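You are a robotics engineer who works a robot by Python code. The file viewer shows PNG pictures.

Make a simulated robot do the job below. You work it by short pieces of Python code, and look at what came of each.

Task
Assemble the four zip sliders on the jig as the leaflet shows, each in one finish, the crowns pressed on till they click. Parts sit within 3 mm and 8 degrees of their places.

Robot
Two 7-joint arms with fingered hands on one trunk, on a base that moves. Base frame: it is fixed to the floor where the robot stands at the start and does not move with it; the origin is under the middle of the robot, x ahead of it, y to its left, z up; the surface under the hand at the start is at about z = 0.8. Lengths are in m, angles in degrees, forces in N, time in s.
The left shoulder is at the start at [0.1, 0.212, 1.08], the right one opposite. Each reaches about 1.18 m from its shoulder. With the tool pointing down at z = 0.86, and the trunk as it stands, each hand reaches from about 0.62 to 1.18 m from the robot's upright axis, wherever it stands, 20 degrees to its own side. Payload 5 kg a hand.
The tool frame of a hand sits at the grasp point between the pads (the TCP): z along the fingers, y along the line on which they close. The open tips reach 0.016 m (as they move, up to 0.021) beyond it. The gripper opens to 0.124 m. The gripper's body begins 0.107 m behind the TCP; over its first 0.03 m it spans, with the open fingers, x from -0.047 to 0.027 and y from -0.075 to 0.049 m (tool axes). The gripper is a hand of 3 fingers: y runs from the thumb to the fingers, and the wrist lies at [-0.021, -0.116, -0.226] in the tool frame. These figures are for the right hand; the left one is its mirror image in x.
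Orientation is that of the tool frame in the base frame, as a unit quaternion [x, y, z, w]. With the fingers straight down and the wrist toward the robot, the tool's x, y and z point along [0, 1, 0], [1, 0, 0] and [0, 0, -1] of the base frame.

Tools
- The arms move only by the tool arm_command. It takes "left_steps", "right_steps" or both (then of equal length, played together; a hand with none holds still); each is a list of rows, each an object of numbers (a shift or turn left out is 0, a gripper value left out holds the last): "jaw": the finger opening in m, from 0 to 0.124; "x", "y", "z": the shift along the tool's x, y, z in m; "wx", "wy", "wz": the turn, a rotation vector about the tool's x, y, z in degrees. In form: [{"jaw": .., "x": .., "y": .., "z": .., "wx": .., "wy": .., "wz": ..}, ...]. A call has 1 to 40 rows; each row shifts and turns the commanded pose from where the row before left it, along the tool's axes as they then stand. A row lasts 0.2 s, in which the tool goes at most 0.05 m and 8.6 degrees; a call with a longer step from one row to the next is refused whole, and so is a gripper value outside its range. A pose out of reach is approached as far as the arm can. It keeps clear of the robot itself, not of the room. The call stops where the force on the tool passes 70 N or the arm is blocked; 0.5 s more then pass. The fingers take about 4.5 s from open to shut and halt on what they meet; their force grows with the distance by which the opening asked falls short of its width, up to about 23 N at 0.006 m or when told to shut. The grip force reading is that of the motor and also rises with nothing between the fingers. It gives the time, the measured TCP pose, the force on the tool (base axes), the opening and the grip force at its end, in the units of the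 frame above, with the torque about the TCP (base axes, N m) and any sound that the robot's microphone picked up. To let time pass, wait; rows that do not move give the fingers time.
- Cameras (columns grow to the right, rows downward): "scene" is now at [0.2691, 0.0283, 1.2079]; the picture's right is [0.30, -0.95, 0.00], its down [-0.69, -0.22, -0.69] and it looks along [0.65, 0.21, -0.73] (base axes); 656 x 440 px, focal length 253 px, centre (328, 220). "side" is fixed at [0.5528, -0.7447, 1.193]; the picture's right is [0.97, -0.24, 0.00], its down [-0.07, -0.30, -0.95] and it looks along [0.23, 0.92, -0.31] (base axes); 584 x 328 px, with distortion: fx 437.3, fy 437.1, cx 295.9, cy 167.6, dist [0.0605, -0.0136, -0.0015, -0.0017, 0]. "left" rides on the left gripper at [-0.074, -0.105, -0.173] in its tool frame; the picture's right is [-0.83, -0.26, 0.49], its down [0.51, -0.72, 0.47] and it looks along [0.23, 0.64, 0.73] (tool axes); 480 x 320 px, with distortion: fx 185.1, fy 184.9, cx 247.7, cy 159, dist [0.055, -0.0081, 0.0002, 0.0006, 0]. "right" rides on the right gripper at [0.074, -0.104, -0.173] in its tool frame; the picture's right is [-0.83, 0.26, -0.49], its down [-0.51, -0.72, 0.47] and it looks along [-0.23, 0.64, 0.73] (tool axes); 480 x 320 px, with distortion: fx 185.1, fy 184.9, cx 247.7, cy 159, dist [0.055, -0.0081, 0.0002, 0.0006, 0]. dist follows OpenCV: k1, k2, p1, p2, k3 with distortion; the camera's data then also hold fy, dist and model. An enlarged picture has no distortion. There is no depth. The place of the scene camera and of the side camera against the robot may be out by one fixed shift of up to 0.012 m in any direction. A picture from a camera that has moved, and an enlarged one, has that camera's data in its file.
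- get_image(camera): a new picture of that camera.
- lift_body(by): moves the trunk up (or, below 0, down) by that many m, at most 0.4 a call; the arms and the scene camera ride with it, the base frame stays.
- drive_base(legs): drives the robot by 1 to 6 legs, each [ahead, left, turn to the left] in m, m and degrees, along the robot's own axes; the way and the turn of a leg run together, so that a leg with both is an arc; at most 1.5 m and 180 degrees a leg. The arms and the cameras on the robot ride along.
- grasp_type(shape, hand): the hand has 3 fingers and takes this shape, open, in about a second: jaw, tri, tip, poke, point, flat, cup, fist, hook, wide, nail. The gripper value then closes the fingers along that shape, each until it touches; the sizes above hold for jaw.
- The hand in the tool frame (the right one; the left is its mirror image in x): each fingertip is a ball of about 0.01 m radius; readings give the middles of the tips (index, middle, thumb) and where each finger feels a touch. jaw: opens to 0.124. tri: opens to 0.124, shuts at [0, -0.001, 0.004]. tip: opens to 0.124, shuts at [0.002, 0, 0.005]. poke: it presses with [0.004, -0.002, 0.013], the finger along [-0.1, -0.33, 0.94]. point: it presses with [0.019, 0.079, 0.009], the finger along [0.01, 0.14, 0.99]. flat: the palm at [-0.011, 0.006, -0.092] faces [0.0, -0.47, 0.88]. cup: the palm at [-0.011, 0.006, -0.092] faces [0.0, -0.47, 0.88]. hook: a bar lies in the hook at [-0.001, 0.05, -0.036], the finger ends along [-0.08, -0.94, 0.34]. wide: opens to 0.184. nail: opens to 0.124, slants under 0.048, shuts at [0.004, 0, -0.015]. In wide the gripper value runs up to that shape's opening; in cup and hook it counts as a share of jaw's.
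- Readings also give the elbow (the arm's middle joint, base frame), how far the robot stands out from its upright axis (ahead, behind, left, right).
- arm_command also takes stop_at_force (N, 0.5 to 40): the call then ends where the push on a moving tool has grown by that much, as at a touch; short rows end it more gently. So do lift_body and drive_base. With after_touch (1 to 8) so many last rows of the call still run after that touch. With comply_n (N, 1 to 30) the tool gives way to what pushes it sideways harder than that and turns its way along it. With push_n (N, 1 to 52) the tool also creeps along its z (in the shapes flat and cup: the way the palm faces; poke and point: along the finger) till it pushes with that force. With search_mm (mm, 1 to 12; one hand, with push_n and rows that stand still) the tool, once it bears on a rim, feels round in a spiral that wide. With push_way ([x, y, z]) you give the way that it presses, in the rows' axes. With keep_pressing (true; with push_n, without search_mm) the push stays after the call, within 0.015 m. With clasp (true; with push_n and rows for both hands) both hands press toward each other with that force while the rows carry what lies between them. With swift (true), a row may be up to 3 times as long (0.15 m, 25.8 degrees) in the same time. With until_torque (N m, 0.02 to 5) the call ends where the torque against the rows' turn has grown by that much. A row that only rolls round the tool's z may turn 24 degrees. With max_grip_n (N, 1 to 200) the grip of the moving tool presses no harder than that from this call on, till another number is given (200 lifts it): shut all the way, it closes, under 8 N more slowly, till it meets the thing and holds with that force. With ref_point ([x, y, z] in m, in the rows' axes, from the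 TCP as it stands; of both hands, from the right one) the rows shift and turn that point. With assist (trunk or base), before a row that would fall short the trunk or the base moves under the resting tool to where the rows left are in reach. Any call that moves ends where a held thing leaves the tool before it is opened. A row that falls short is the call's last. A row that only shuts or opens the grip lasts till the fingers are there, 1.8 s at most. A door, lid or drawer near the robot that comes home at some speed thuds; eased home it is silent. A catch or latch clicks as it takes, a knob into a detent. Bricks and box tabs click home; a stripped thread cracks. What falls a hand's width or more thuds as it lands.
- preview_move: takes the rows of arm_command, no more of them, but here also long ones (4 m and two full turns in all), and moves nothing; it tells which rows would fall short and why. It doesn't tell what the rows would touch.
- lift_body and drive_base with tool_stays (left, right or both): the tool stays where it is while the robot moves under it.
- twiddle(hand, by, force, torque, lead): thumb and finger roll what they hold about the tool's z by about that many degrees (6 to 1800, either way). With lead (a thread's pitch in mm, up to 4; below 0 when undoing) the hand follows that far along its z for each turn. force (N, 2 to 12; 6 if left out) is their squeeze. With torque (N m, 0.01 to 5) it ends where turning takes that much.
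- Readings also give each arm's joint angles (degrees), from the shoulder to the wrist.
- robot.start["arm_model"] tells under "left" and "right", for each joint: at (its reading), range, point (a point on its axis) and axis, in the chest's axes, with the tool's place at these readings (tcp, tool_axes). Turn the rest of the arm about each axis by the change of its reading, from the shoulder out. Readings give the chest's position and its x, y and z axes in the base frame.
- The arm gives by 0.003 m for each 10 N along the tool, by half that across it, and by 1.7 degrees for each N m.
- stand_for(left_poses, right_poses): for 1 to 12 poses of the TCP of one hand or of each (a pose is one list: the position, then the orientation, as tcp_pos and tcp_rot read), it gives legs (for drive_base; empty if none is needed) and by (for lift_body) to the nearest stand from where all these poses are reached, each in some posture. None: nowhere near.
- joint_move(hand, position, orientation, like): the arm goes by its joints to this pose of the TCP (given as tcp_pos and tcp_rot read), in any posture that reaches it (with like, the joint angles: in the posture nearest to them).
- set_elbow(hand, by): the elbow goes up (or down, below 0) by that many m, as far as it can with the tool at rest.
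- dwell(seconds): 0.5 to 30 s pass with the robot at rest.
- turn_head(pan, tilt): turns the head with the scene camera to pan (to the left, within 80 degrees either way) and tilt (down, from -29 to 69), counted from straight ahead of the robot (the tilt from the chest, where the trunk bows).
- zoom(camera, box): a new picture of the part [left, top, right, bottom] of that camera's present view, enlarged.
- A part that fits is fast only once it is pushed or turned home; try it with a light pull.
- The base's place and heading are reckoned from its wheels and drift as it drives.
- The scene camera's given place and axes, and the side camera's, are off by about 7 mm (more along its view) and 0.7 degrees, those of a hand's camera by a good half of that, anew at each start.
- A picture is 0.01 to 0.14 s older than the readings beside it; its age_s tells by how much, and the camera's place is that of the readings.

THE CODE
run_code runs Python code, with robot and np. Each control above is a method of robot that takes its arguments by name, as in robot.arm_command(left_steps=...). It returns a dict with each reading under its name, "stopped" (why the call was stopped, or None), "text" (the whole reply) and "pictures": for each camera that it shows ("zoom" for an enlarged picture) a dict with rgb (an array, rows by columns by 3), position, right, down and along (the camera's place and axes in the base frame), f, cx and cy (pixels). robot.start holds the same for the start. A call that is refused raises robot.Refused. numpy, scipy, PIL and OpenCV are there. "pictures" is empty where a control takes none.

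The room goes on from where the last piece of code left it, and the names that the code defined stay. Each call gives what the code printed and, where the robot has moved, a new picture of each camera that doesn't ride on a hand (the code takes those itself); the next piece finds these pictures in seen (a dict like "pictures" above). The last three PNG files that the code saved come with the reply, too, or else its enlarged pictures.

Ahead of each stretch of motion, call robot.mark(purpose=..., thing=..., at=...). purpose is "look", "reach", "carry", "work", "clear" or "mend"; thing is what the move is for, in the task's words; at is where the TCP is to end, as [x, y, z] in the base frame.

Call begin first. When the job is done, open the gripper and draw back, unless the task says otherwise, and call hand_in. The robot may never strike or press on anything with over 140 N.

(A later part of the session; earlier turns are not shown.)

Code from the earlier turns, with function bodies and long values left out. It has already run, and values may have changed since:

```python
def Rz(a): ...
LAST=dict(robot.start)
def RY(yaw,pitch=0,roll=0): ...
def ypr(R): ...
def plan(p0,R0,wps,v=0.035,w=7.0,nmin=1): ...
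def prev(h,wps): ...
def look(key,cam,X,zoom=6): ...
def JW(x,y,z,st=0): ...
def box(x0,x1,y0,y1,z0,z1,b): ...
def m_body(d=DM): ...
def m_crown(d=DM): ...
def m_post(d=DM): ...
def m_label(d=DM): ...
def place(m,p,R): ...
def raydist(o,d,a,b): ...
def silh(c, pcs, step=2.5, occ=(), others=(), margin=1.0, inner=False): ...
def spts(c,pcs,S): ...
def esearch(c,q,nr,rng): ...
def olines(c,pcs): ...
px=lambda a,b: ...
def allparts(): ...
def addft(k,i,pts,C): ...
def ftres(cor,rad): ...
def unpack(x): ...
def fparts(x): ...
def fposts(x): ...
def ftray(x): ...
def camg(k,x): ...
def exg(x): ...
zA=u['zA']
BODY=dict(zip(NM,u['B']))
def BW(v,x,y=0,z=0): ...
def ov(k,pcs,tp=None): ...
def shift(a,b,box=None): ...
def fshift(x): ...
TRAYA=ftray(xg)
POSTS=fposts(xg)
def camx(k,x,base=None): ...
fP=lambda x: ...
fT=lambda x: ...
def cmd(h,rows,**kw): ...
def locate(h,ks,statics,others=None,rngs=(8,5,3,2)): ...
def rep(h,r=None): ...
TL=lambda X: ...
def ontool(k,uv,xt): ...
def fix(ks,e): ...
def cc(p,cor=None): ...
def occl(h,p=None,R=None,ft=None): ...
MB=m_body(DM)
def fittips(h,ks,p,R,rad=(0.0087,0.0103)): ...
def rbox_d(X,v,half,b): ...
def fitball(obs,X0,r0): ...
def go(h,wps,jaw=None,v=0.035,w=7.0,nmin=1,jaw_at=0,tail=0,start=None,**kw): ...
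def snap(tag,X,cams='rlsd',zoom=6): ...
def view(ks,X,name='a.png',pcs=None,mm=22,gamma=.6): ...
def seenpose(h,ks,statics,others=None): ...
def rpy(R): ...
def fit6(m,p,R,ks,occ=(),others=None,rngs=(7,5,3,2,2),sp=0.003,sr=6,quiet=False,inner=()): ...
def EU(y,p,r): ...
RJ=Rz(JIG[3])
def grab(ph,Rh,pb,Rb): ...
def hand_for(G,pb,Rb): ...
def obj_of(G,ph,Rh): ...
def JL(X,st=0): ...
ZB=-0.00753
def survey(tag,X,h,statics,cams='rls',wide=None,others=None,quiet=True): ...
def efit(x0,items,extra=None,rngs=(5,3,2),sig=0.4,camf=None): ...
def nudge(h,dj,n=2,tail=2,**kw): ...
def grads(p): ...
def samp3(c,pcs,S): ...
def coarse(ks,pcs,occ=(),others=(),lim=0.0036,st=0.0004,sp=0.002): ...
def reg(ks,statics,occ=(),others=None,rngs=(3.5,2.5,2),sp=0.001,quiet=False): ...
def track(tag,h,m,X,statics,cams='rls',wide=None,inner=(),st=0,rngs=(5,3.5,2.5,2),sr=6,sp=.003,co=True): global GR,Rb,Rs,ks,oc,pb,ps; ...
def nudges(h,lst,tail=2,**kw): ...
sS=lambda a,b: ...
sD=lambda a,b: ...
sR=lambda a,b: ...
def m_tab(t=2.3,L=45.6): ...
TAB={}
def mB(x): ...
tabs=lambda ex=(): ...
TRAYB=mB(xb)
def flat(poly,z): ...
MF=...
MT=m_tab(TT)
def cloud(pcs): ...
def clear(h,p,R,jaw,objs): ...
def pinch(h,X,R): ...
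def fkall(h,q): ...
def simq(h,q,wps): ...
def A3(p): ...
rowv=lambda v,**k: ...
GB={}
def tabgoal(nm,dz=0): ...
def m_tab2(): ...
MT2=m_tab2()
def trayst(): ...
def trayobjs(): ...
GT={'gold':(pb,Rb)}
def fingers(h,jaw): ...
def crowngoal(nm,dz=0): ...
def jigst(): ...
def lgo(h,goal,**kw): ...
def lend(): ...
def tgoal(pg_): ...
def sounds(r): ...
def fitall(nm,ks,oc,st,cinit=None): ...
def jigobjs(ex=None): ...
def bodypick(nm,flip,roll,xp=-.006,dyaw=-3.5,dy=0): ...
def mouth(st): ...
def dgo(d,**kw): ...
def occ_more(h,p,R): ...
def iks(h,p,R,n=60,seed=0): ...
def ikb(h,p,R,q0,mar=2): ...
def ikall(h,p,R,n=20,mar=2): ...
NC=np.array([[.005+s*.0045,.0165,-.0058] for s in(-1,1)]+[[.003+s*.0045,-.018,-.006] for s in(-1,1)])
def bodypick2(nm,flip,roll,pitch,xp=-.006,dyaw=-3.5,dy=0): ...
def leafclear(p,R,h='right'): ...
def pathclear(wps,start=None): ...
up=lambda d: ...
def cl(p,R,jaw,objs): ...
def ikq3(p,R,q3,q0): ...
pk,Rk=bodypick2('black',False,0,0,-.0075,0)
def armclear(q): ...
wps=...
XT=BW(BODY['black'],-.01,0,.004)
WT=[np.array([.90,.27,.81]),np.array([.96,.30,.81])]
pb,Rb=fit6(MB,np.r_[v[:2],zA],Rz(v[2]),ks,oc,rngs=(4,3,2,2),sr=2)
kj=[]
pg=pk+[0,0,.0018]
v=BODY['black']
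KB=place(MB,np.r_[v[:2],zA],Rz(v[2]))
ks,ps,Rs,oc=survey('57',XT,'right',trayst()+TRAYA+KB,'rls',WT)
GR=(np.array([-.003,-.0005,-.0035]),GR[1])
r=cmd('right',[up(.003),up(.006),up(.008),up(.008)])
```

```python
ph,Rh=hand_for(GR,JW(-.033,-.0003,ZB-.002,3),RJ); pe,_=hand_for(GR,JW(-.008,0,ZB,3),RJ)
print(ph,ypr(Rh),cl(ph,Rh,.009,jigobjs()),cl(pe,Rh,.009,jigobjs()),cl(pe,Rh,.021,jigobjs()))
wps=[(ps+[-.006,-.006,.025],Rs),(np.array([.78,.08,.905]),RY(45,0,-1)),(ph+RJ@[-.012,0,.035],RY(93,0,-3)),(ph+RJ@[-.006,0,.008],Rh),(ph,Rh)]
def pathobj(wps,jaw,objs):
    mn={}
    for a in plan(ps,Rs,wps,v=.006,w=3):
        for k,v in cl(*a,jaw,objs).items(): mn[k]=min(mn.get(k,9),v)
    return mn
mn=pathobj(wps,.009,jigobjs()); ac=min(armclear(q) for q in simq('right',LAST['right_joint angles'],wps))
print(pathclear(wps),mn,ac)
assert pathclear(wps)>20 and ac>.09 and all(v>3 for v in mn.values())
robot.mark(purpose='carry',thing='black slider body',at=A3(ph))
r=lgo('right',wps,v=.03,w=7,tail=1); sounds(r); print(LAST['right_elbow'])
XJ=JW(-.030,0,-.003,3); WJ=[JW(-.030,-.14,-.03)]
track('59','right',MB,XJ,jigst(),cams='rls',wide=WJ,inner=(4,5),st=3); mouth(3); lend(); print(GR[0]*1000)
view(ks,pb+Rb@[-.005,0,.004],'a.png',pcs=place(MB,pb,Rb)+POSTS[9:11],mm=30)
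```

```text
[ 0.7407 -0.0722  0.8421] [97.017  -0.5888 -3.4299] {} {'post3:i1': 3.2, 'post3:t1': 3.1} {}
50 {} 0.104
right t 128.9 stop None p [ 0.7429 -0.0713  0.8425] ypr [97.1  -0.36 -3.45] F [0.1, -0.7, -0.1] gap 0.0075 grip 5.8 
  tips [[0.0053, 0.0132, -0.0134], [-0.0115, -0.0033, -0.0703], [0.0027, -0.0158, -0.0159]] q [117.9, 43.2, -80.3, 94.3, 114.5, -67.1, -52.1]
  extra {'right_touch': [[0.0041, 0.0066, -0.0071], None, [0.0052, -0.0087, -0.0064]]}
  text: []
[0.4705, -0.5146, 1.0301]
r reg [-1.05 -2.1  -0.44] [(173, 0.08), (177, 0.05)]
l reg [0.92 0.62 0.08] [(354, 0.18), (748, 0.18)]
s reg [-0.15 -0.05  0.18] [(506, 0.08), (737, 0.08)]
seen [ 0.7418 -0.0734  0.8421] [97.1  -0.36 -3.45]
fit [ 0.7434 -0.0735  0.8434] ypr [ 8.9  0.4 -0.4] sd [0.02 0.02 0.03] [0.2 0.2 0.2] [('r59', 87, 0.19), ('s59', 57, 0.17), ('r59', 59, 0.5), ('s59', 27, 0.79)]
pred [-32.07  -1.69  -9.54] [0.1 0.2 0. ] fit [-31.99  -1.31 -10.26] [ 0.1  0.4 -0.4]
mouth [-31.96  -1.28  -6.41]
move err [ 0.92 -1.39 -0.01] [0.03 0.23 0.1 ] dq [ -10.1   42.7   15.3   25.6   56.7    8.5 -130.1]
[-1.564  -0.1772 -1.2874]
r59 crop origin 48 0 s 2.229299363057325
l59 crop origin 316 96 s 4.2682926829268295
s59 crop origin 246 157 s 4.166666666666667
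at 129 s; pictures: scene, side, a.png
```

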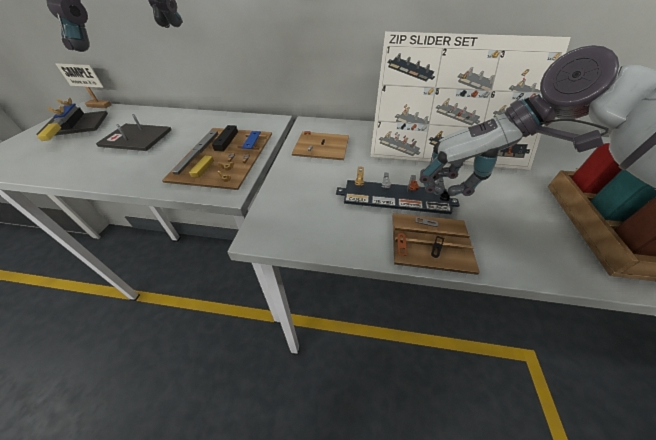

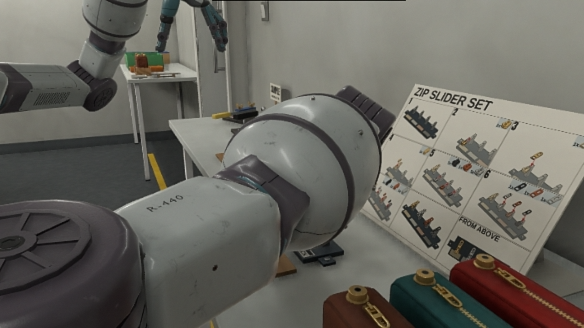

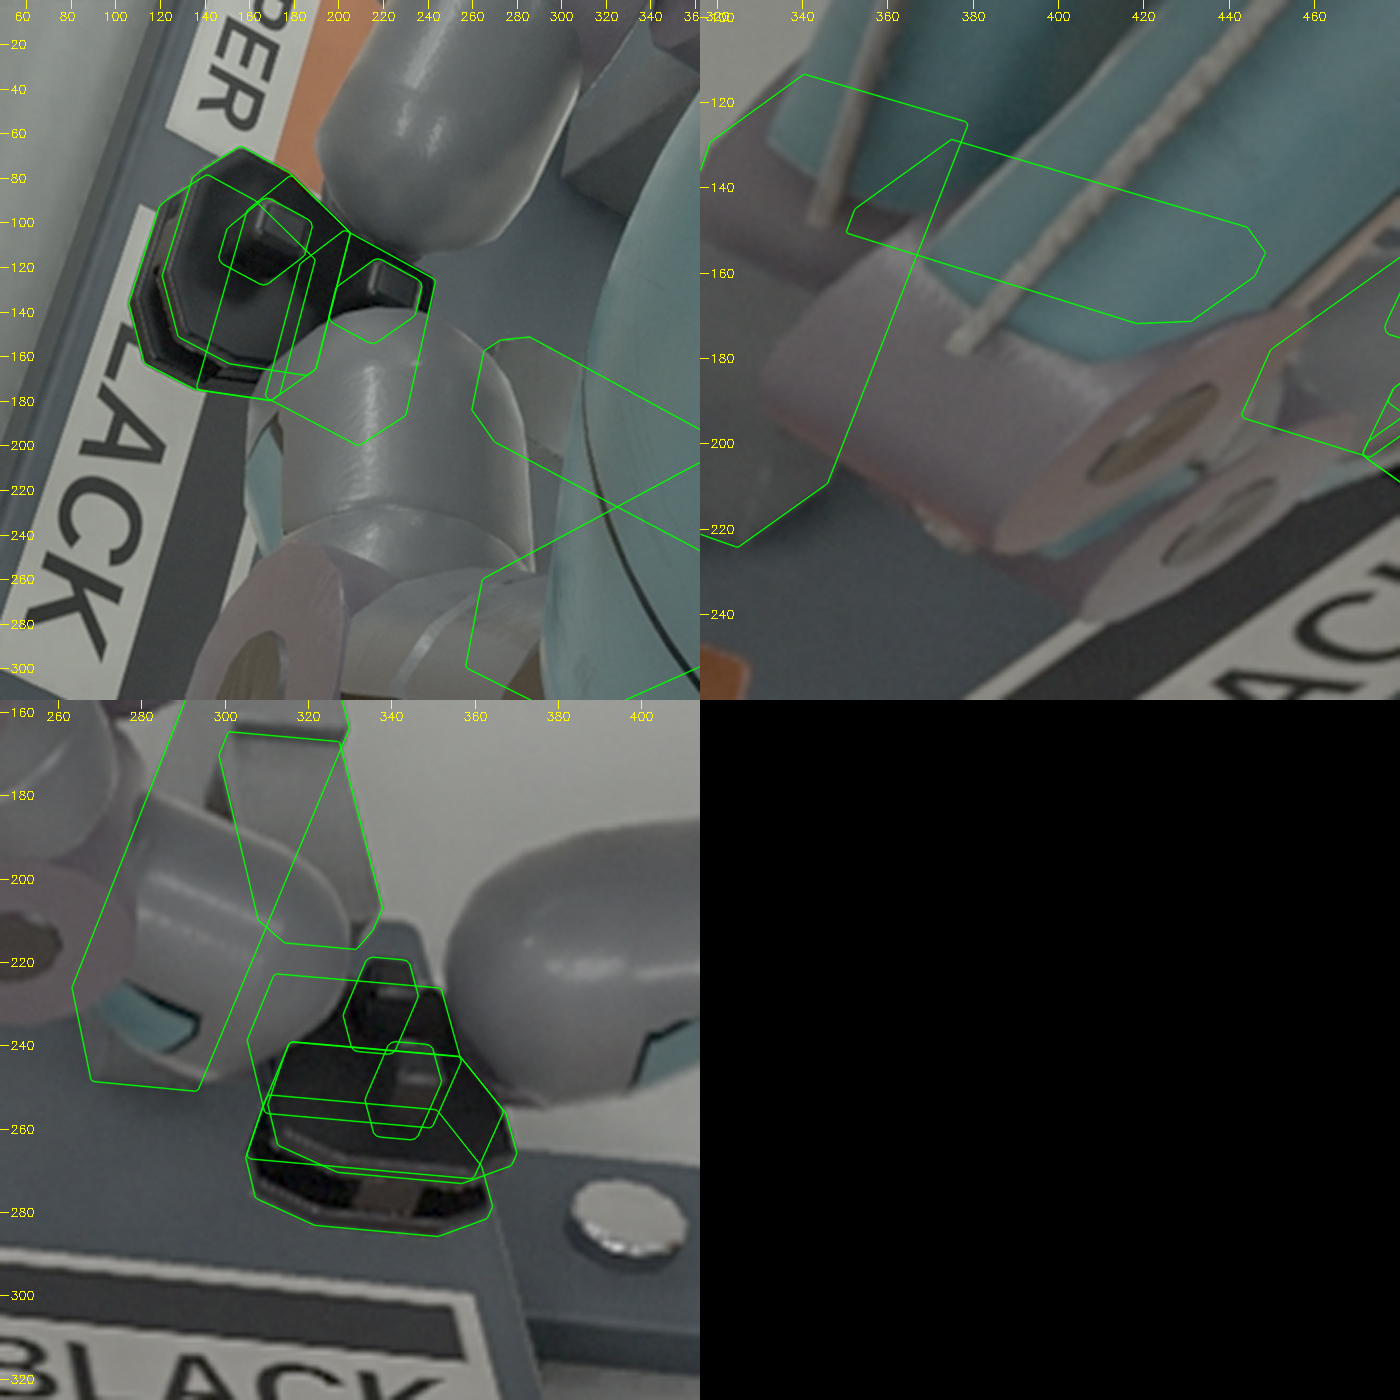

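```python
r=nudges('right',[(2,.7,1.6),(2.2,.6,1.4),(1.3,0,0)],tail=2); sounds(r)
track('60','right',MB,XJ,jigst(),cams='rs',wide=WJ,inner=(4,5),st=3); mouth(3); print(GR[0]*1000)
view(ks,pb+Rb@[-.005,0,.004],'a.png',pcs=place(MB,pb,Rb)+POSTS[9:11],mm=30)
```

```text
right t 130.0 stop None p [ 0.7469 -0.0684  0.8462] ypr [97.04 -0.4  -3.45] F [-0.2, -0.5, -0.1] gap 0.0075 grip 5.9 
  tips [[0.0053, 0.0132, -0.0134], [-0.0115, -0.0033, -0.0703], [0.0027, -0.0158, -0.0159]] q [118.1, 42.6, -80.1, 93.5, 114.5, -67.5, -52.1]
  extra {'right_mean force': [-0.34, -0.35, -0.04], 'right_touch': [[0.0032, 0.0073, -0.0071], None, [0.0055, -0.0085, -0.0069]]}
  text: []
r reg [-0.22 -2.23 -0.96] [(232, 0.16), (260, 0.13)]
s reg [-0.03  0.03  0.06] [(518, 0.09), (749, 0.09)]
seen [ 0.7467 -0.0706  0.8452] [97.04 -0.4  -3.45]
fit [ 0.7483 -0.0707  0.8466] ypr [ 8.6 -0.1 -0.5] sd [0.02 0.02 0.03] [0.2 0.2 0.2] [('r60', 86, 0.23), ('s60', 53, 0.4), ('r60', 57, 0.43), ('s60', 24, 0.57)]
pred [-26.74   0.72  -7.13] [ 0.1  0.4 -0.4] fit [-26.69   0.68  -7.  ] [-0.2 -0.1 -0.5]
mouth [-26.7    0.71  -3.15]
[-1.6128 -0.2125 -1.4137]
r60 crop origin 84 0 s 2.229299363057325
s60 crop origin 242 139 s 4.166666666666667
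at 130 s; pictures: scene, side, a.png
```

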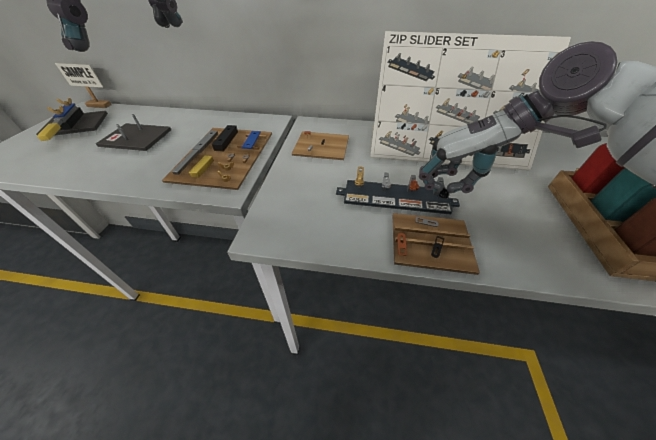

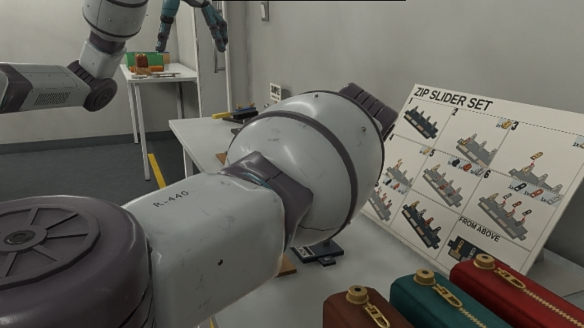

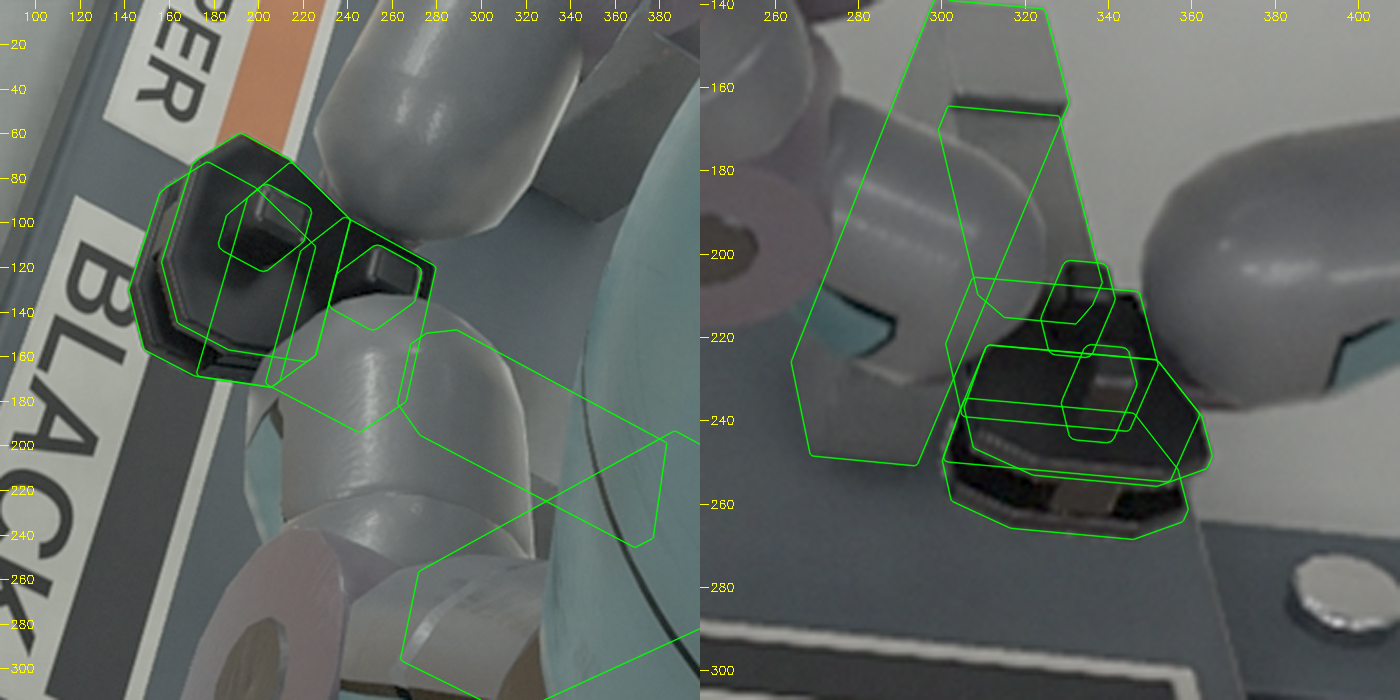

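```python
robot.mark(purpose='work',thing='black slider body',at=A3(ps+RJ@[.0187,0,0]))
r=nudges('right',[(1,-.4,-.2),(1.1,-.1,0),(1.1,0,0),(1.1,0,0)],tail=2,stop_at_force=2.5); sounds(r)
track('61','right',MB,XJ,jigst(),cams='rs',wide=WJ,inner=(4,5),st=3); mouth(3); print(GR[0]*1000)
view(ks,pb+Rb@[-.005,0,.004],'a.png',pcs=place(MB,pb,Rb),mm=30)
```

```text
right t 131.4 stop None p [ 0.7502 -0.0675  0.8441] ypr [97.15 -0.39 -3.35] F [-0.2, 0.0, -0.3] gap 0.0075 grip 5.7 
  tips [[0.0053, 0.0132, -0.0134], [-0.0115, -0.0033, -0.0703], [0.0027, -0.0158, -0.0159]] q [117.9, 42.3, -80.0, 92.8, 114.5, -67.7, -52.5]
  extra {'right_mean force': [0.19, 0.08, -0.03], 'right_touch': [[0.0044, 0.0073, -0.0072], None, [0.0053, -0.0086, -0.0069]]}
  text: []
r reg [-0.05 -3.08  0.46] [(280, 0.1), (289, 0.07)]
s reg [-0.12  0.05  0.08] [(517, 0.09), (748, 0.09)]
seen [ 0.7502 -0.0706  0.8445] [97.15 -0.39 -3.35]
fit [ 0.7518 -0.0706  0.8456] ypr [ 8.4  0.2 -0.6] sd [0.01 0.02 0.03] [0.2 0.2 0.2] [('r61', 86, 0.2), ('s61', 56, 0.34), ('r61', 59, 0.48), ('s61', 23, 0.73)]
pred [-23.28   0.14  -7.7 ] [-0.1 -0.1 -0.6] fit [-23.25   0.2   -8.  ] [-0.3  0.2 -0.6]
mouth [-23.23   0.24  -4.15]
[-1.6415 -0.1618 -1.1093]
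r61 crop origin 91 0 s 2.2435897435897436
s61 crop origin 240 135 s 4.166666666666667
at 131 s; pictures: scene, side, a.png
```

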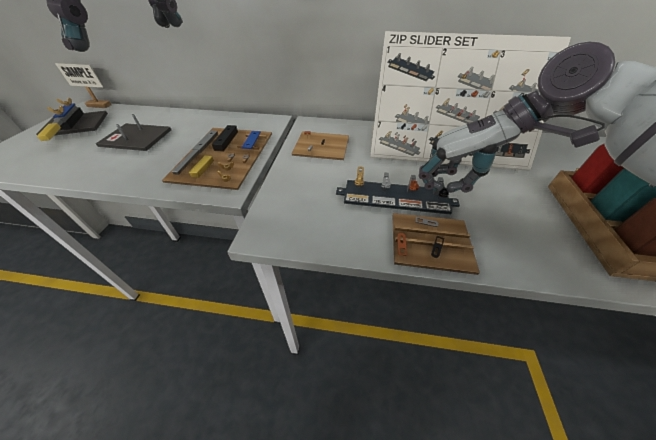

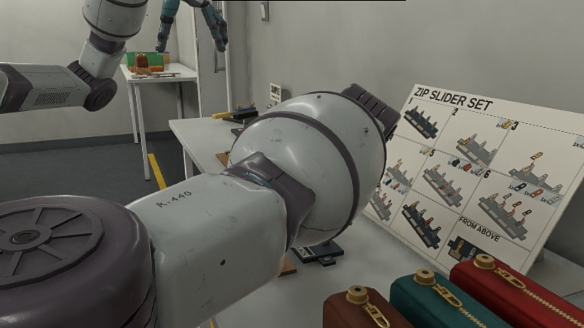

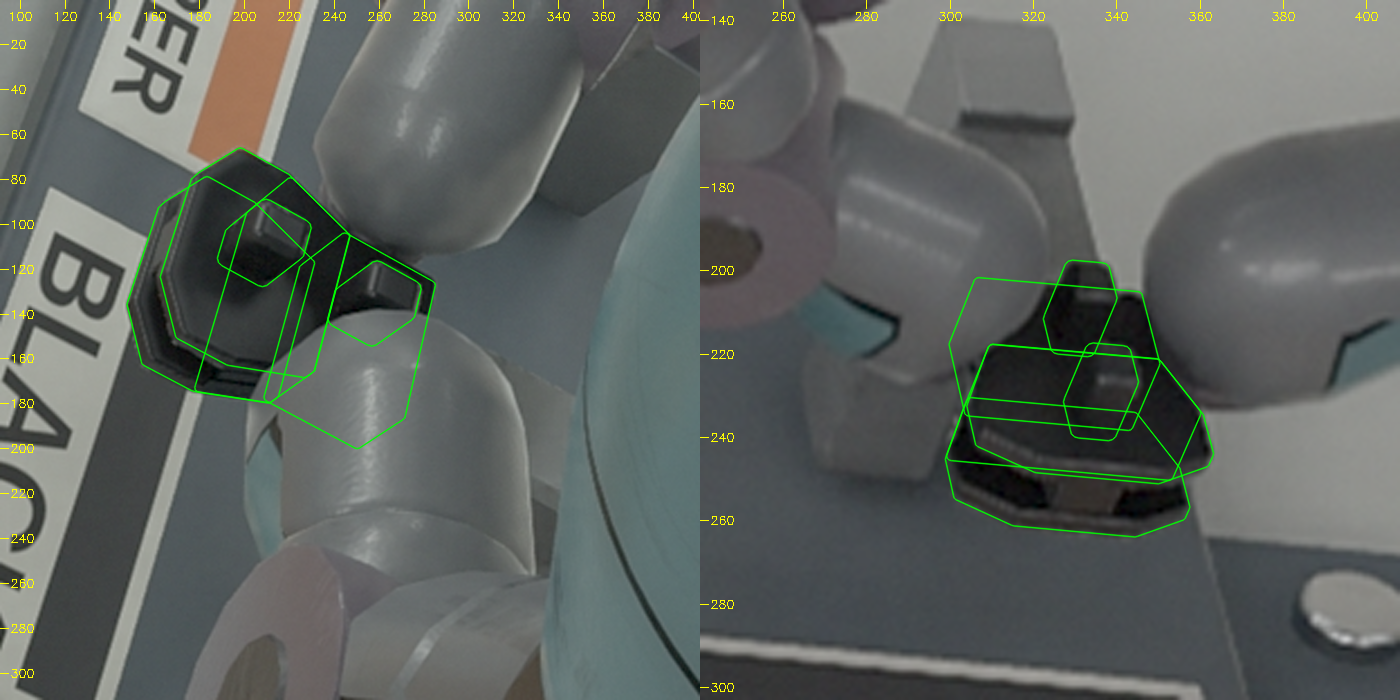

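```python
r=nudges('right',[(1.5,-.1,.3),(3,-.1,.1),(3,-.1,.1),(3,0,0),(2.5,0,0),(1.3,0,0),(1,0,0)],tail=2,stop_at_force=6); sounds(r)
XJ=JW(-.018,0,-.003,3)
track('62','right',MB,XJ,jigst(),cams='rsl',wide=WJ,inner=(4,5),st=3); mouth(3); print(GR[0]*1000)
view(ks,pb+Rb@[-.005,0,.004],'a.png',pcs=place(MB,pb,Rb),mm=30)
```

```text
right t 133.4 stop None p [ 0.7678 -0.0668  0.8454] ypr [97.09 -0.41 -3.31] F [-0.9, 0.0, -0.5] gap 0.0076 grip 5.9 
  tips [[0.0053, 0.0132, -0.0134], [-0.0115, -0.0033, -0.0703], [0.0027, -0.0158, -0.0159]] q [117.9, 40.6, -79.5, 89.7, 114.7, -68.8, -53.7]
  extra {'right_mean force': [-1.5, 0.29, -0.2], 'right_touch': [[0.0056, 0.0063, -0.0056], None, [0.0051, -0.0089, -0.007]]}
  text: []
r reg [-1.1  -1.56 -0.01] [(305, 0.09), (380, 0.06)]
s reg [-0.12  0.03  0.01] [(532, 0.08), (747, 0.08)]
l reg [ 1.05  0.74 -0.  ] [(324, 0.17), (765, 0.19)]
seen [ 0.7667 -0.0684  0.8454] [97.09 -0.41 -3.31]
fit [ 0.7668 -0.0686  0.8462] ypr [ 9.9  1.7 -0.2] sd [0.01 0.02 0.02] [0.2 0.2 0.2] [('r62', 102, 0.15), ('s62', 61, 0.22), ('l62', 63, 0.41), ('r62', 59, 0.7), ('s62', 33, 0.81), ('l62', 27, 0.48)]
pred [-6.55 -0.1  -7.11] [-0.4  0.2 -0.6] fit [-8.12 -0.1  -7.48] [ 1.2  1.7 -0.2]
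mouth [-8.01 -0.08 -3.63]
[-0.0618 -0.2294 -0.756 ]
r62 crop origin 112 6 s 2.229299363057325
s62 crop origin 244 127 s 4.2682926829268295
l62 crop origin 322 83 s 4.430379746835443
at 133 s; pictures: scene, side, a.png
```

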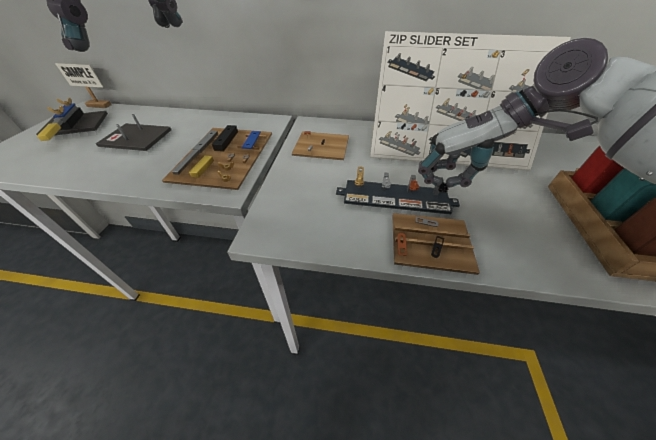

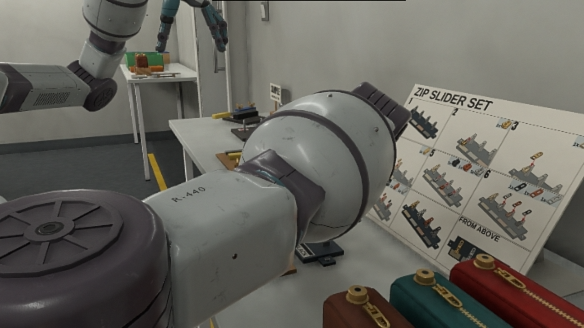

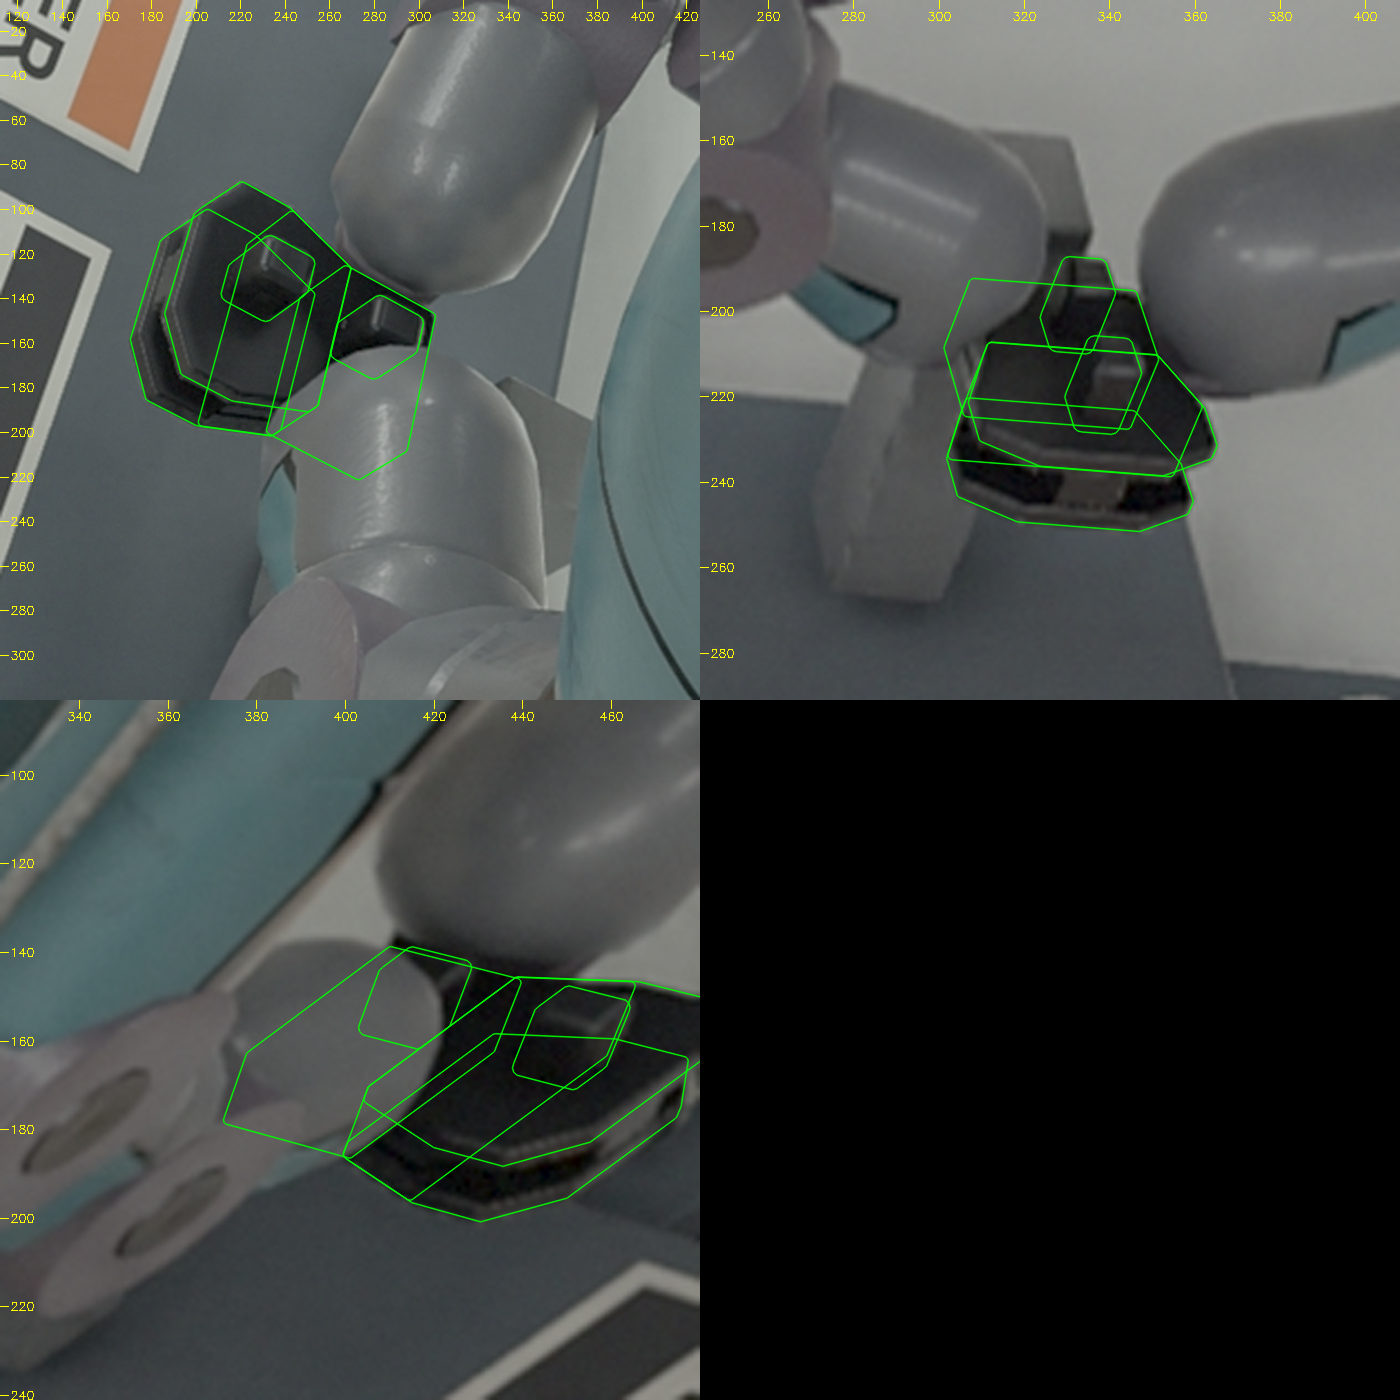

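```python
GB['black']=(pb,Rb)
def tabgrip(xp,flip,zb=-.008,roll=-2,dyaw=0):
    # hand pose relative to a level tab at origin, yaw 0
    R=RY((-90 if flip else 90)+dyaw,0,roll); p=np.array([xp,0,0])-R@[.0042,-.0008,zb]
    return grab(p,R,np.zeros(3),np.eye(3))
def trayBobjs(ex=()): return {**{n+'T':place(MT,*v) for n,v in TAB.items() if n not in GT and n not in ex},'rail1':TRAYB[1:2],'rail2':TRAYB[2:3]}
J=jigobjs(); Jall={**J,**{n+'T':place(MT,*tabgoal(n)) for n in('silver','copper','black')}}
for nm,xp,flip,zb in(('copper',.0195,False,-.008),('black',.029,True,-.008),('silver',.0215,False,-.006)):
    G=tabgrip(xp,flip,zb); p,R=hand_for(G,*TAB[nm]); print(nm,p,ypr(R).round(1),'nail low',((p+NC@R.T)[:,2].min()-zA).round(4),cl(p,R,.019,trayBobjs((nm,))),cl(p,R,.019,J))
    G=tabgrip(xp,flip,-.007); p,R=hand_for(G,*tabgoal(nm)); print('   place',p,ypr(R).round(1),cl(p,R,.008,{k:v for k,v in Jall.items() if k!=nm+'T'}),cl(p,R,.017,{k:v for k,v in Jall.items() if k!=nm+'T'}))
print(TRAYB); print(POSTS[:3])
print(MT,MT2,MF)
```

```text
.1171, 0.8113],
       [0.7471, 0.1151, 0.8113],
       [0.7485, 0.1062, 0.8532],
       [0.7612, 0.1082, 0.8532],
       [0.7599, 0.1171, 0.8532],
       [0.7471, 0.1151, 0.8532]]), 0.0004), (array([[0.7475, 0.1153, 0.8488],
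       [0.7249, 0.1118, 0.8488],
       [0.7225, 0.1097, 0.8488],
       [0.7234, 0.104 , 0.8488],
       [0.7263, 0.1027, 0.8488],
       [0.7489, 0.1062, 0.8488],
       [0.7475, 0.1153, 0.8512],
       [0.7249, 0.1118, 0.8512],
       [0.7225, 0.1097, 0.8512],
       [0.7234, 0.104 , 0.8512],
       [0.7263, 0.1027, 0.8512],
       [0.7489, 0.1062, 0.8512]]), 0.0002), (array([[0.7046, 0.0786, 0.8113],
       [0.7265, 0.082 , 0.8113],
       [0.7188, 0.1316, 0.8113],
       [0.6969, 0.1282, 0.8113],
       [0.7046, 0.0786, 0.8114],
       [0.7265, 0.082 , 0.8114],
       [0.7188, 0.1316, 0.8114],
       [0.6969, 0.1282, 0.8114]]), 0.0)]
[(array([[ 0.0002, -0.0073,  0.0002],
       [ 0.0396, -0.0073,  0.0002],
       [ 0.0418, -0.0069,  0.0002],
       [ 0.0437, -0.0056,  0.0002],
       [ 0.045 , -0.0037,  0.0002],
       [ 0.0454, -0.0015,  0.0002],
       [ 0.0454,  0.0015,  0.0002],
       [ 0.045 ,  0.0037,  0.0002],
       [ 0.0437,  0.0056,  0.0002],
       [ 0.0418,  0.0069,  0.0002],
       [ 0.0396,  0.0073,  0.0002],
       [ 0.0002,  0.0073,  0.0002],
       [ 0.0002, -0.0073,  0.002 ],
       [ 0.0396, -0.0073,  0.002 ],
       [ 0.0418, -0.0069,  0.002 ],
       [ 0.0437, -0.0056,  0.002 ],
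       [ 0.045 , -0.0037,  0.002 ],
       [ 0.0454, -0.0015,  0.002 ],
       [ 0.0454,  0.0015,  0.002 ],
       [ 0.045 ,  0.0037,  0.002 ],
       [ 0.0437,  0.0056,  0.002 ],
       [ 0.0418,  0.0069,  0.002 ],
       [ 0.0396,  0.0073,  0.002 ],
       [ 0.0002,  0.0073,  0.002 ]]), 0.0002)] [(array([[0.0001, 0.0052, 0.0001],
       [0.0394, 0.0052, 0.0001],
       [0.0394, 0.0073, 0.0001],
       [0.0001, 0.0073, 0.0001],
       [0.0001, 0.0052, 0.0021],
       [0.0394, 0.0052, 0.0021],
       [0.0394, 0.0073, 0.0021],
       [0.0001, 0.0073, 0.0021]]), 0.00015), (array([[ 0.0001, -0.0073,  0.0001],
       [ 0.0394, -0.0073,  0.0001],
       [ 0.0394, -0.0052,  0.0001],
       [ 0.0001, -0.0052,  0.0001],
       [ 0.0001, -0.0073,  0.0021],
       [ 0.0394, -0.0073,  0.0021],
       [ 0.0394, -0.0052,  0.0021],
       [ 0.0001, -0.0052,  0.0021]]), 0.00015), (array([[0.0145, 0.003 , 0.0001],
       [0.0436, 0.003 , 0.0001],
       [0.0436, 0.0056, 0.0001],
       [0.0395, 0.0073, 0.0001],
       [0.0145, 0.0073, 0.0001],
       [0.0145, 0.003 , 0.0021],
       [0.0436, 0.003 , 0.0021],
       [0.0436, 0.0056, 0.0021],
       [0.0395, 0.0073, 0.0021],
       [0.0145, 0.0073, 0.0021]]), 0.00015), (array([[ 0.0145, -0.0073,  0.0001],
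       [ 0.0395, -0.0073,  0.0001],
       [ 0.0436, -0.0056,  0.0001],
       [ 0.0436, -0.003 ,  0.0001],
       [ 0.0145, -0.003 ,  0.0001],
       [ 0.0145, -0.0073,  0.0021],
       [ 0.0395, -0.0073,  0.0021],
       [ 0.0436, -0.0056,  0.0021],
       [ 0.0436, -0.003 ,  0.0021],
       [ 0.0145, -0.003 ,  0.0021]]), 0.00015), (array([[0.0221, 0.001 , 0.0001],
       [0.0235, 0.0009, 0.0001],
       [0.0255, 0.003 , 0.0001],
       [0.0255, 0.0039, 0.0001],
       [0.0221, 0.0039, 0.0001],
       [0.0221, 0.001 , 0.0021],
       [0.0235, 0.0009, 0.0021],
       [0.0255, 0.003 , 0.0021],
       [0.0255, 0.0039, 0.0021],
       [0.0221, 0.0039, 0.0021]]), 0.00015), (array([[ 0.0221, -0.0039,  0.0001],
       [ 0.0255, -0.0039,  0.0001],
       [ 0.0255, -0.003 ,  0.0001],
       [ 0.0235, -0.0009,  0.0001],
       [ 0.0221, -0.001 ,  0.0001],
       [ 0.0221, -0.0039,  0.0021],
       [ 0.0255, -0.0039,  0.0021],
       [ 0.0255, -0.003 ,  0.0021],
       [ 0.0235, -0.0009,  0.0021],
       [ 0.0221, -0.001 ,  0.0021]]), 0.00015), (array([[0.0418, 0.0039, 0.0001],
       [0.0384, 0.0039, 0.0001],
       [0.0384, 0.003 , 0.0001],
       [0.0405, 0.001 , 0.0001],
       [0.0418, 0.001 , 0.0001],
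       [0.0418, 0.0039, 0.0021],
       [0.0384, 0.0039, 0.0021],
       [0.0384, 0.003 , 0.0021],
       [0.0405, 0.001 , 0.0021],
       [0.0418, 0.001 , 0.0021]]), 0.00015), (array([[ 0.0418, -0.001 ,  0.0001],
       [ 0.0405, -0.001 ,  0.0001],
       [ 0.0384, -0.003 ,  0.0001],
       [ 0.0384, -0.0039,  0.0001],
       [ 0.0418, -0.0039,  0.0001],
       [ 0.0418, -0.001 ,  0.0021],
       [ 0.0405, -0.001 ,  0.0021],
       [ 0.0384, -0.003 ,  0.0021],
       [ 0.0384, -0.0039,  0.0021],
       [ 0.0418, -0.0039,  0.0021]]), 0.00015), (array([[ 0.0001, -0.0073,  0.0001],
       [ 0.0029, -0.0073,  0.0001],
       [ 0.0029,  0.0073,  0.0001],
       [ 0.0001,  0.0073,  0.0001],
       [ 0.0001, -0.0073,  0.0021],
       [ 0.0029, -0.0073,  0.0021],
       [ 0.0029,  0.0073,  0.0021],
       [ 0.0001,  0.0073,  0.0021]]), 0.00015), (array([[ 0.0145, -0.0068,  0.0001],
       [ 0.0235, -0.0068,  0.0001],
       [ 0.0235,  0.0068,  0.0001],
       [ 0.0145,  0.0068,  0.0001],
       [ 0.0145, -0.0068,  0.0021],
       [ 0.0235, -0.0068,  0.0021],
       [ 0.0235,  0.0068,  0.0021],
       [ 0.0145,  0.0068,  0.0021]]), 0.00015), (array([[ 0.0405, -0.0072,  0.0001],
       [ 0.0417, -0.0069,  0.0001],
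       [ 0.0436, -0.0056,  0.0001],
       [ 0.0449, -0.0037,  0.0001],
       [ 0.0454, -0.0015,  0.0001],
       [ 0.0454,  0.0015,  0.0001],
       [ 0.0449,  0.0037,  0.0001],
       [ 0.0436,  0.0056,  0.0001],
       [ 0.0417,  0.0069,  0.0001],
       [ 0.0405,  0.0072,  0.0001],
       [ 0.0405, -0.0072,  0.0021],
       [ 0.0417, -0.0069,  0.0021],
       [ 0.0436, -0.0056,  0.0021],
       [ 0.0449, -0.0037,  0.0021],
       [ 0.0454, -0.0015,  0.0021],
       [ 0.0454,  0.0015,  0.0021],
       [ 0.0449,  0.0037,  0.0021],
       [ 0.0436,  0.0056,  0.0021],
       [ 0.0417,  0.0069,  0.0021],
       [ 0.0405,  0.0072,  0.0021]]), 0.00015)] [(array([[ 0.0001, -0.0075,  0.0022],
       [ 0.0395, -0.0075,  0.0022],
       [ 0.0418, -0.007 ,  0.0022],
       [ 0.0437, -0.0057,  0.0022],
       [ 0.045 , -0.0037,  0.0022],
       [ 0.0455, -0.0015,  0.0022],
       [ 0.0455,  0.0015,  0.0022],
       [ 0.045 ,  0.0037,  0.0022],
       [ 0.0437,  0.0057,  0.0022],
       [ 0.0418,  0.007 ,  0.0022],
       [ 0.0395,  0.0075,  0.0022],
       [ 0.0001,  0.0075,  0.0022],
       [ 0.0001, -0.0075,  0.0022],
       [ 0.0395, -0.0075,  0.0022],
       [ 0.0418, -0.007 ,  0.0022],
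       [ 0.0437, -0.0057,  0.0022],
       [ 0.045 , -0.0037,  0.0022],
       [ 0.0455, -0.0015,  0.0022],
       [ 0.0455,  0.0015,  0.0022],
       [ 0.045 ,  0.0037,  0.0022],
       [ 0.0437,  0.0057,  0.0022],
       [ 0.0418,  0.007 ,  0.0022],
       [ 0.0395,  0.0075,  0.0022],
       [ 0.0001,  0.0075,  0.0022]]), 0.0), (array([[ 0.003 , -0.005 ,  0.0022],
       [ 0.0143, -0.005 ,  0.0022],
       [ 0.0143,  0.005 ,  0.0022],
       [ 0.003 ,  0.005 ,  0.0022],
       [ 0.003 , -0.005 ,  0.0022],
       [ 0.0143, -0.005 ,  0.0022],
       [ 0.0143,  0.005 ,  0.0022],
       [ 0.003 ,  0.005 ,  0.0022]]), 0.0), (array([[ 0.0375, -0.0029,  0.0022],
       [ 0.039 , -0.0025,  0.0022],
       [ 0.04  , -0.0014,  0.0022],
       [ 0.0404,  0.    ,  0.0022],
       [ 0.04  ,  0.0014,  0.0022],
       [ 0.039 ,  0.0025,  0.0022],
       [ 0.0375,  0.0029,  0.0022],
       [ 0.0265,  0.0029,  0.0022],
       [ 0.025 ,  0.0025,  0.0022],
       [ 0.024 ,  0.0014,  0.0022],
       [ 0.0236,  0.    ,  0.0022],
       [ 0.024 , -0.0014,  0.0022],
       [ 0.025 , -0.0025,  0.0022],
       [ 0.0265, -0.0029,  0.0022],
       [ 0.0375, -0.0029,  0.0022],
       [ 0.039 , -0.0025,  0.0022],
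       [ 0.04  , -0.0014,  0.0022],
       [ 0.0404,  0.    ,  0.0022],
       [ 0.04  ,  0.0014,  0.0022],
       [ 0.039 ,  0.0025,  0.0022],
       [ 0.0375,  0.0029,  0.0022],
       [ 0.0265,  0.0029,  0.0022],
       [ 0.025 ,  0.0025,  0.0022],
       [ 0.024 ,  0.0014,  0.0022],
       [ 0.0236,  0.    ,  0.0022],
       [ 0.024 , -0.0014,  0.0022],
       [ 0.025 , -0.0025,  0.0022],
       [ 0.0265, -0.0029,  0.0022]]), 0.0)]
at 133 s; pictures: none, as the robot has not moved
```

```python
print(len(TRAYB),[V.mean(0).round(4) for V,b in TRAYB])
for nm,xp,flip,zb in(('copper',.0195,False,-.008),('black',.029,True,-.008),('silver',.0215,False,-.006)):
    G=tabgrip(xp,flip,zb); p,R=hand_for(G,*TAB[nm]); print(nm,p,ypr(R).round(1),'nail low',((p+NC@R.T)[:,2].min()-zA).round(4),cl(p,R,.019,trayBobjs((nm,))),cl(p,R,.019,J))
    G=tabgrip(xp,flip,-.007); p,R=hand_for(G,*tabgoal(nm)); print('   place',p,ypr(R).round(1),cl(p,R,.008,{k:v for k,v in Jall.items() if k!=nm+'T'}),cl(p,R,.017,{k:v for k,v in Jall.items() if k!=nm+'T'}))
look('sB','scene',np.array([.63,-.045,.81]),5); reg(['sB'],TRAYB+tabs(ex=('gold',)),oc,quiet=True)
view(['sB'],np.array([.63,-.045,.81]),'a.png',pcs=TRAYB[1:]+tabs(ex=('gold',)),mm=80)
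```

```text
3 [array([ 0.6373, -0.065 ,  0.8051]), array([ 0.6244, -0.0669,  0.8128]), array([ 0.6541, -0.0624,  0.8128])]
copper [ 0.6057 -0.0063  0.8075] [102.5 -14.1  -1.4] nail low 0.0019 {'rail1:t1': 2.1, 'rail1:t2': 3.6} {}
   place [ 0.7676 -0.0065  0.8467] [98.3  0.  -2. ] {'post2:i1': 3.8, 'post2:t1': 2.6, 'copperB:i1': 3.1, 'copperB:t1': 3.3} {'blackT:t1': 5.0, 'blackT:t2': 3.0}
black [ 0.6168 -0.0717  0.8076] [ 83.1 -15.1  -6.5] nail low 0.0002 {'rail1:i1': 1.0} {}
   place [ 0.7784 -0.0679  0.8467] [-80.6   0.   -2. ] {'post3:i1': 3.3, 'post3:t1': 2.7} {'copperT:t1': 4.9, 'copperT:t2': 3.0}
silver [ 0.6831 -0.0558  0.8035] [-0.6 -0.1 -2.5] nail low -0.0005 {'blackT:t1': 3.9, 'blackT:t2': 2.3, 'rail1:t1': 2.9, 'rail1:t2': 1.1, 'rail2:t1': -7.5, 'rail2:t2': 3.6} {}
   place [0.7604 0.0533 0.8467] [98.4  0.  -2. ] {'post1:i1': 3.6, 'post1:t1': 2.5, 'silverB:i1': 4.0, 'silverB:t1': 4.4} {'copperT:t1': 4.9, 'copperT:t2': 3.0}
sB crop origin 163 59 s 2.1875
at 133 s; pictures: a.png
```

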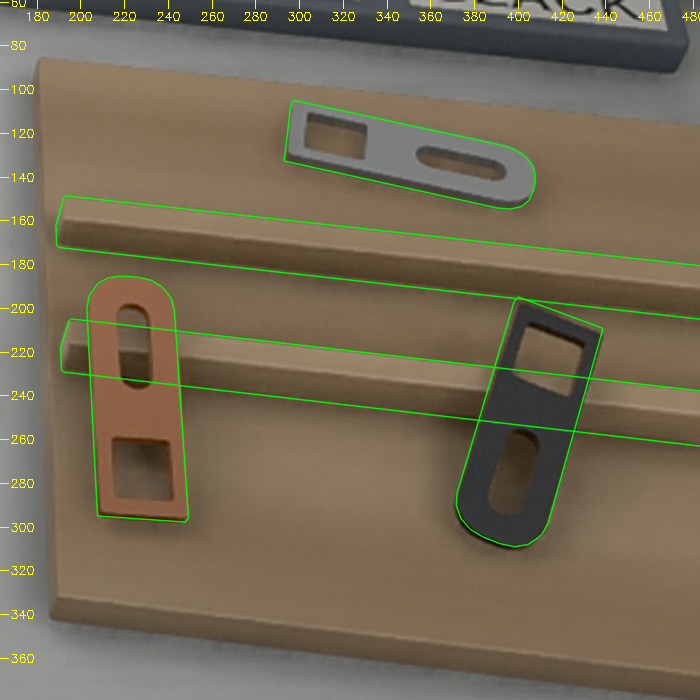

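```python
G=tabgrip(.0195,False,-.0078); pk,Rk=hand_for(G,*TAB['copper'])
wps=[(ps+[-.006,0,.032],Rs),(np.array([.68,-.035,.87]),RY(100,-8,-2)),(pk+[.003,0,.03],Rk),(pk+[0,0,.02],Rk)]
print(min(armclear(q) for q in simq('right',LAST['right_joint angles'],wps+[(pk,Rk)])),simq('right',LAST['right_joint angles'],wps+[(pk,Rk)])[-1].round(0))
rr=prev('right',wps+[(pk,Rk)]); assert 'every row' in rr['text']
robot.mark(purpose='clear',thing='black slider body',at=A3(ps+[0,0,.022]))
r=cmd('right',[{'jaw':.017},up(.004),up(.008),up(.010)]); sounds(r)
ps=ps+[0,0,.022]
assert r['stopped'] is None and 'right_touch' not in r
robot.mark(purpose='reach',thing='copper pull tab',at=A3(pk))
r=lgo('right',wps,v=.03,w=7,tail=1); sounds(r)
XT=TAB['copper'][0]+TAB['copper'][1]@[.022,0,0]; WT=[np.array([.62,-.0,.81])]
ks,ps,Rs,oc=survey('63',XT,'right',TRAYB+tabs(ex=('gold',)),'rls',WT); lend()
view(ks,XT,'a.png',pcs=TRAYB[1:]+tabs(ex=('gold',)),mm=40)
```

```text
0.112 [116.  48. -85. 122.  92. -52. -37.]
every row is in reach
right fingertips at the last pose, as now bent (base frame): [[0.593, 0.003, 0.82], [0.6, -0.013, 0.879], [0.602, -0.025, 0.822]]
right t 135.6 stop None p [ 0.7671 -0.0669  0.8688] ypr [97.05 -0.35 -3.39] F [0.2, -0.5, 0.6] gap 0.0173 grip 0.1 
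  tips [[0.0048, 0.0191, -0.0135], [-0.0129, -0.0044, -0.0573], [0.0027, -0.0201, -0.0158]] q [119.9, 40.8, -79.7, 89.7, 116.0, -69.7, -53.0]
  text: []
right t 137.5 stop None p [ 0.6048 -0.0044  0.8282] ypr [102.38 -14.35  -1.5 ] F [0.4, -1.3, 0.5] gap 0.0173 grip 0.2 
  tips [[0.0048, 0.0191, -0.0135], [-0.0129, -0.0044, -0.0573], [0.0027, -0.0201, -0.0158]] q [117.9, 48.3, -84.5, 122.9, 93.3, -52.5, -35.7]
  text: []
r reg [ 0.33 -2.95 -0.08] [(141, 0.11), (141, 0.1)]
l reg [ 1.   -0.37  0.66] [(119, 0.09), (132, 0.07)]
s reg [-0.09 -0.05  0.25] [(206, 0.16), (197, 0.16)]
seen [ 0.6051 -0.0073  0.8282] [102.38 -14.35  -1.5 ]
move err [-0.72 -0.86  0.44] [ 0.11 -0.2  -0.17] dq [ -2.    7.5  -4.8  33.2 -22.7  17.2  17.3]
r63 crop origin 86 0 s 2.1875
l63 crop origin 232 40 s 2.8225806451612905
s63 crop origin 202 96 s 2.8
at 138 s; pictures: scene, side, a.png
```

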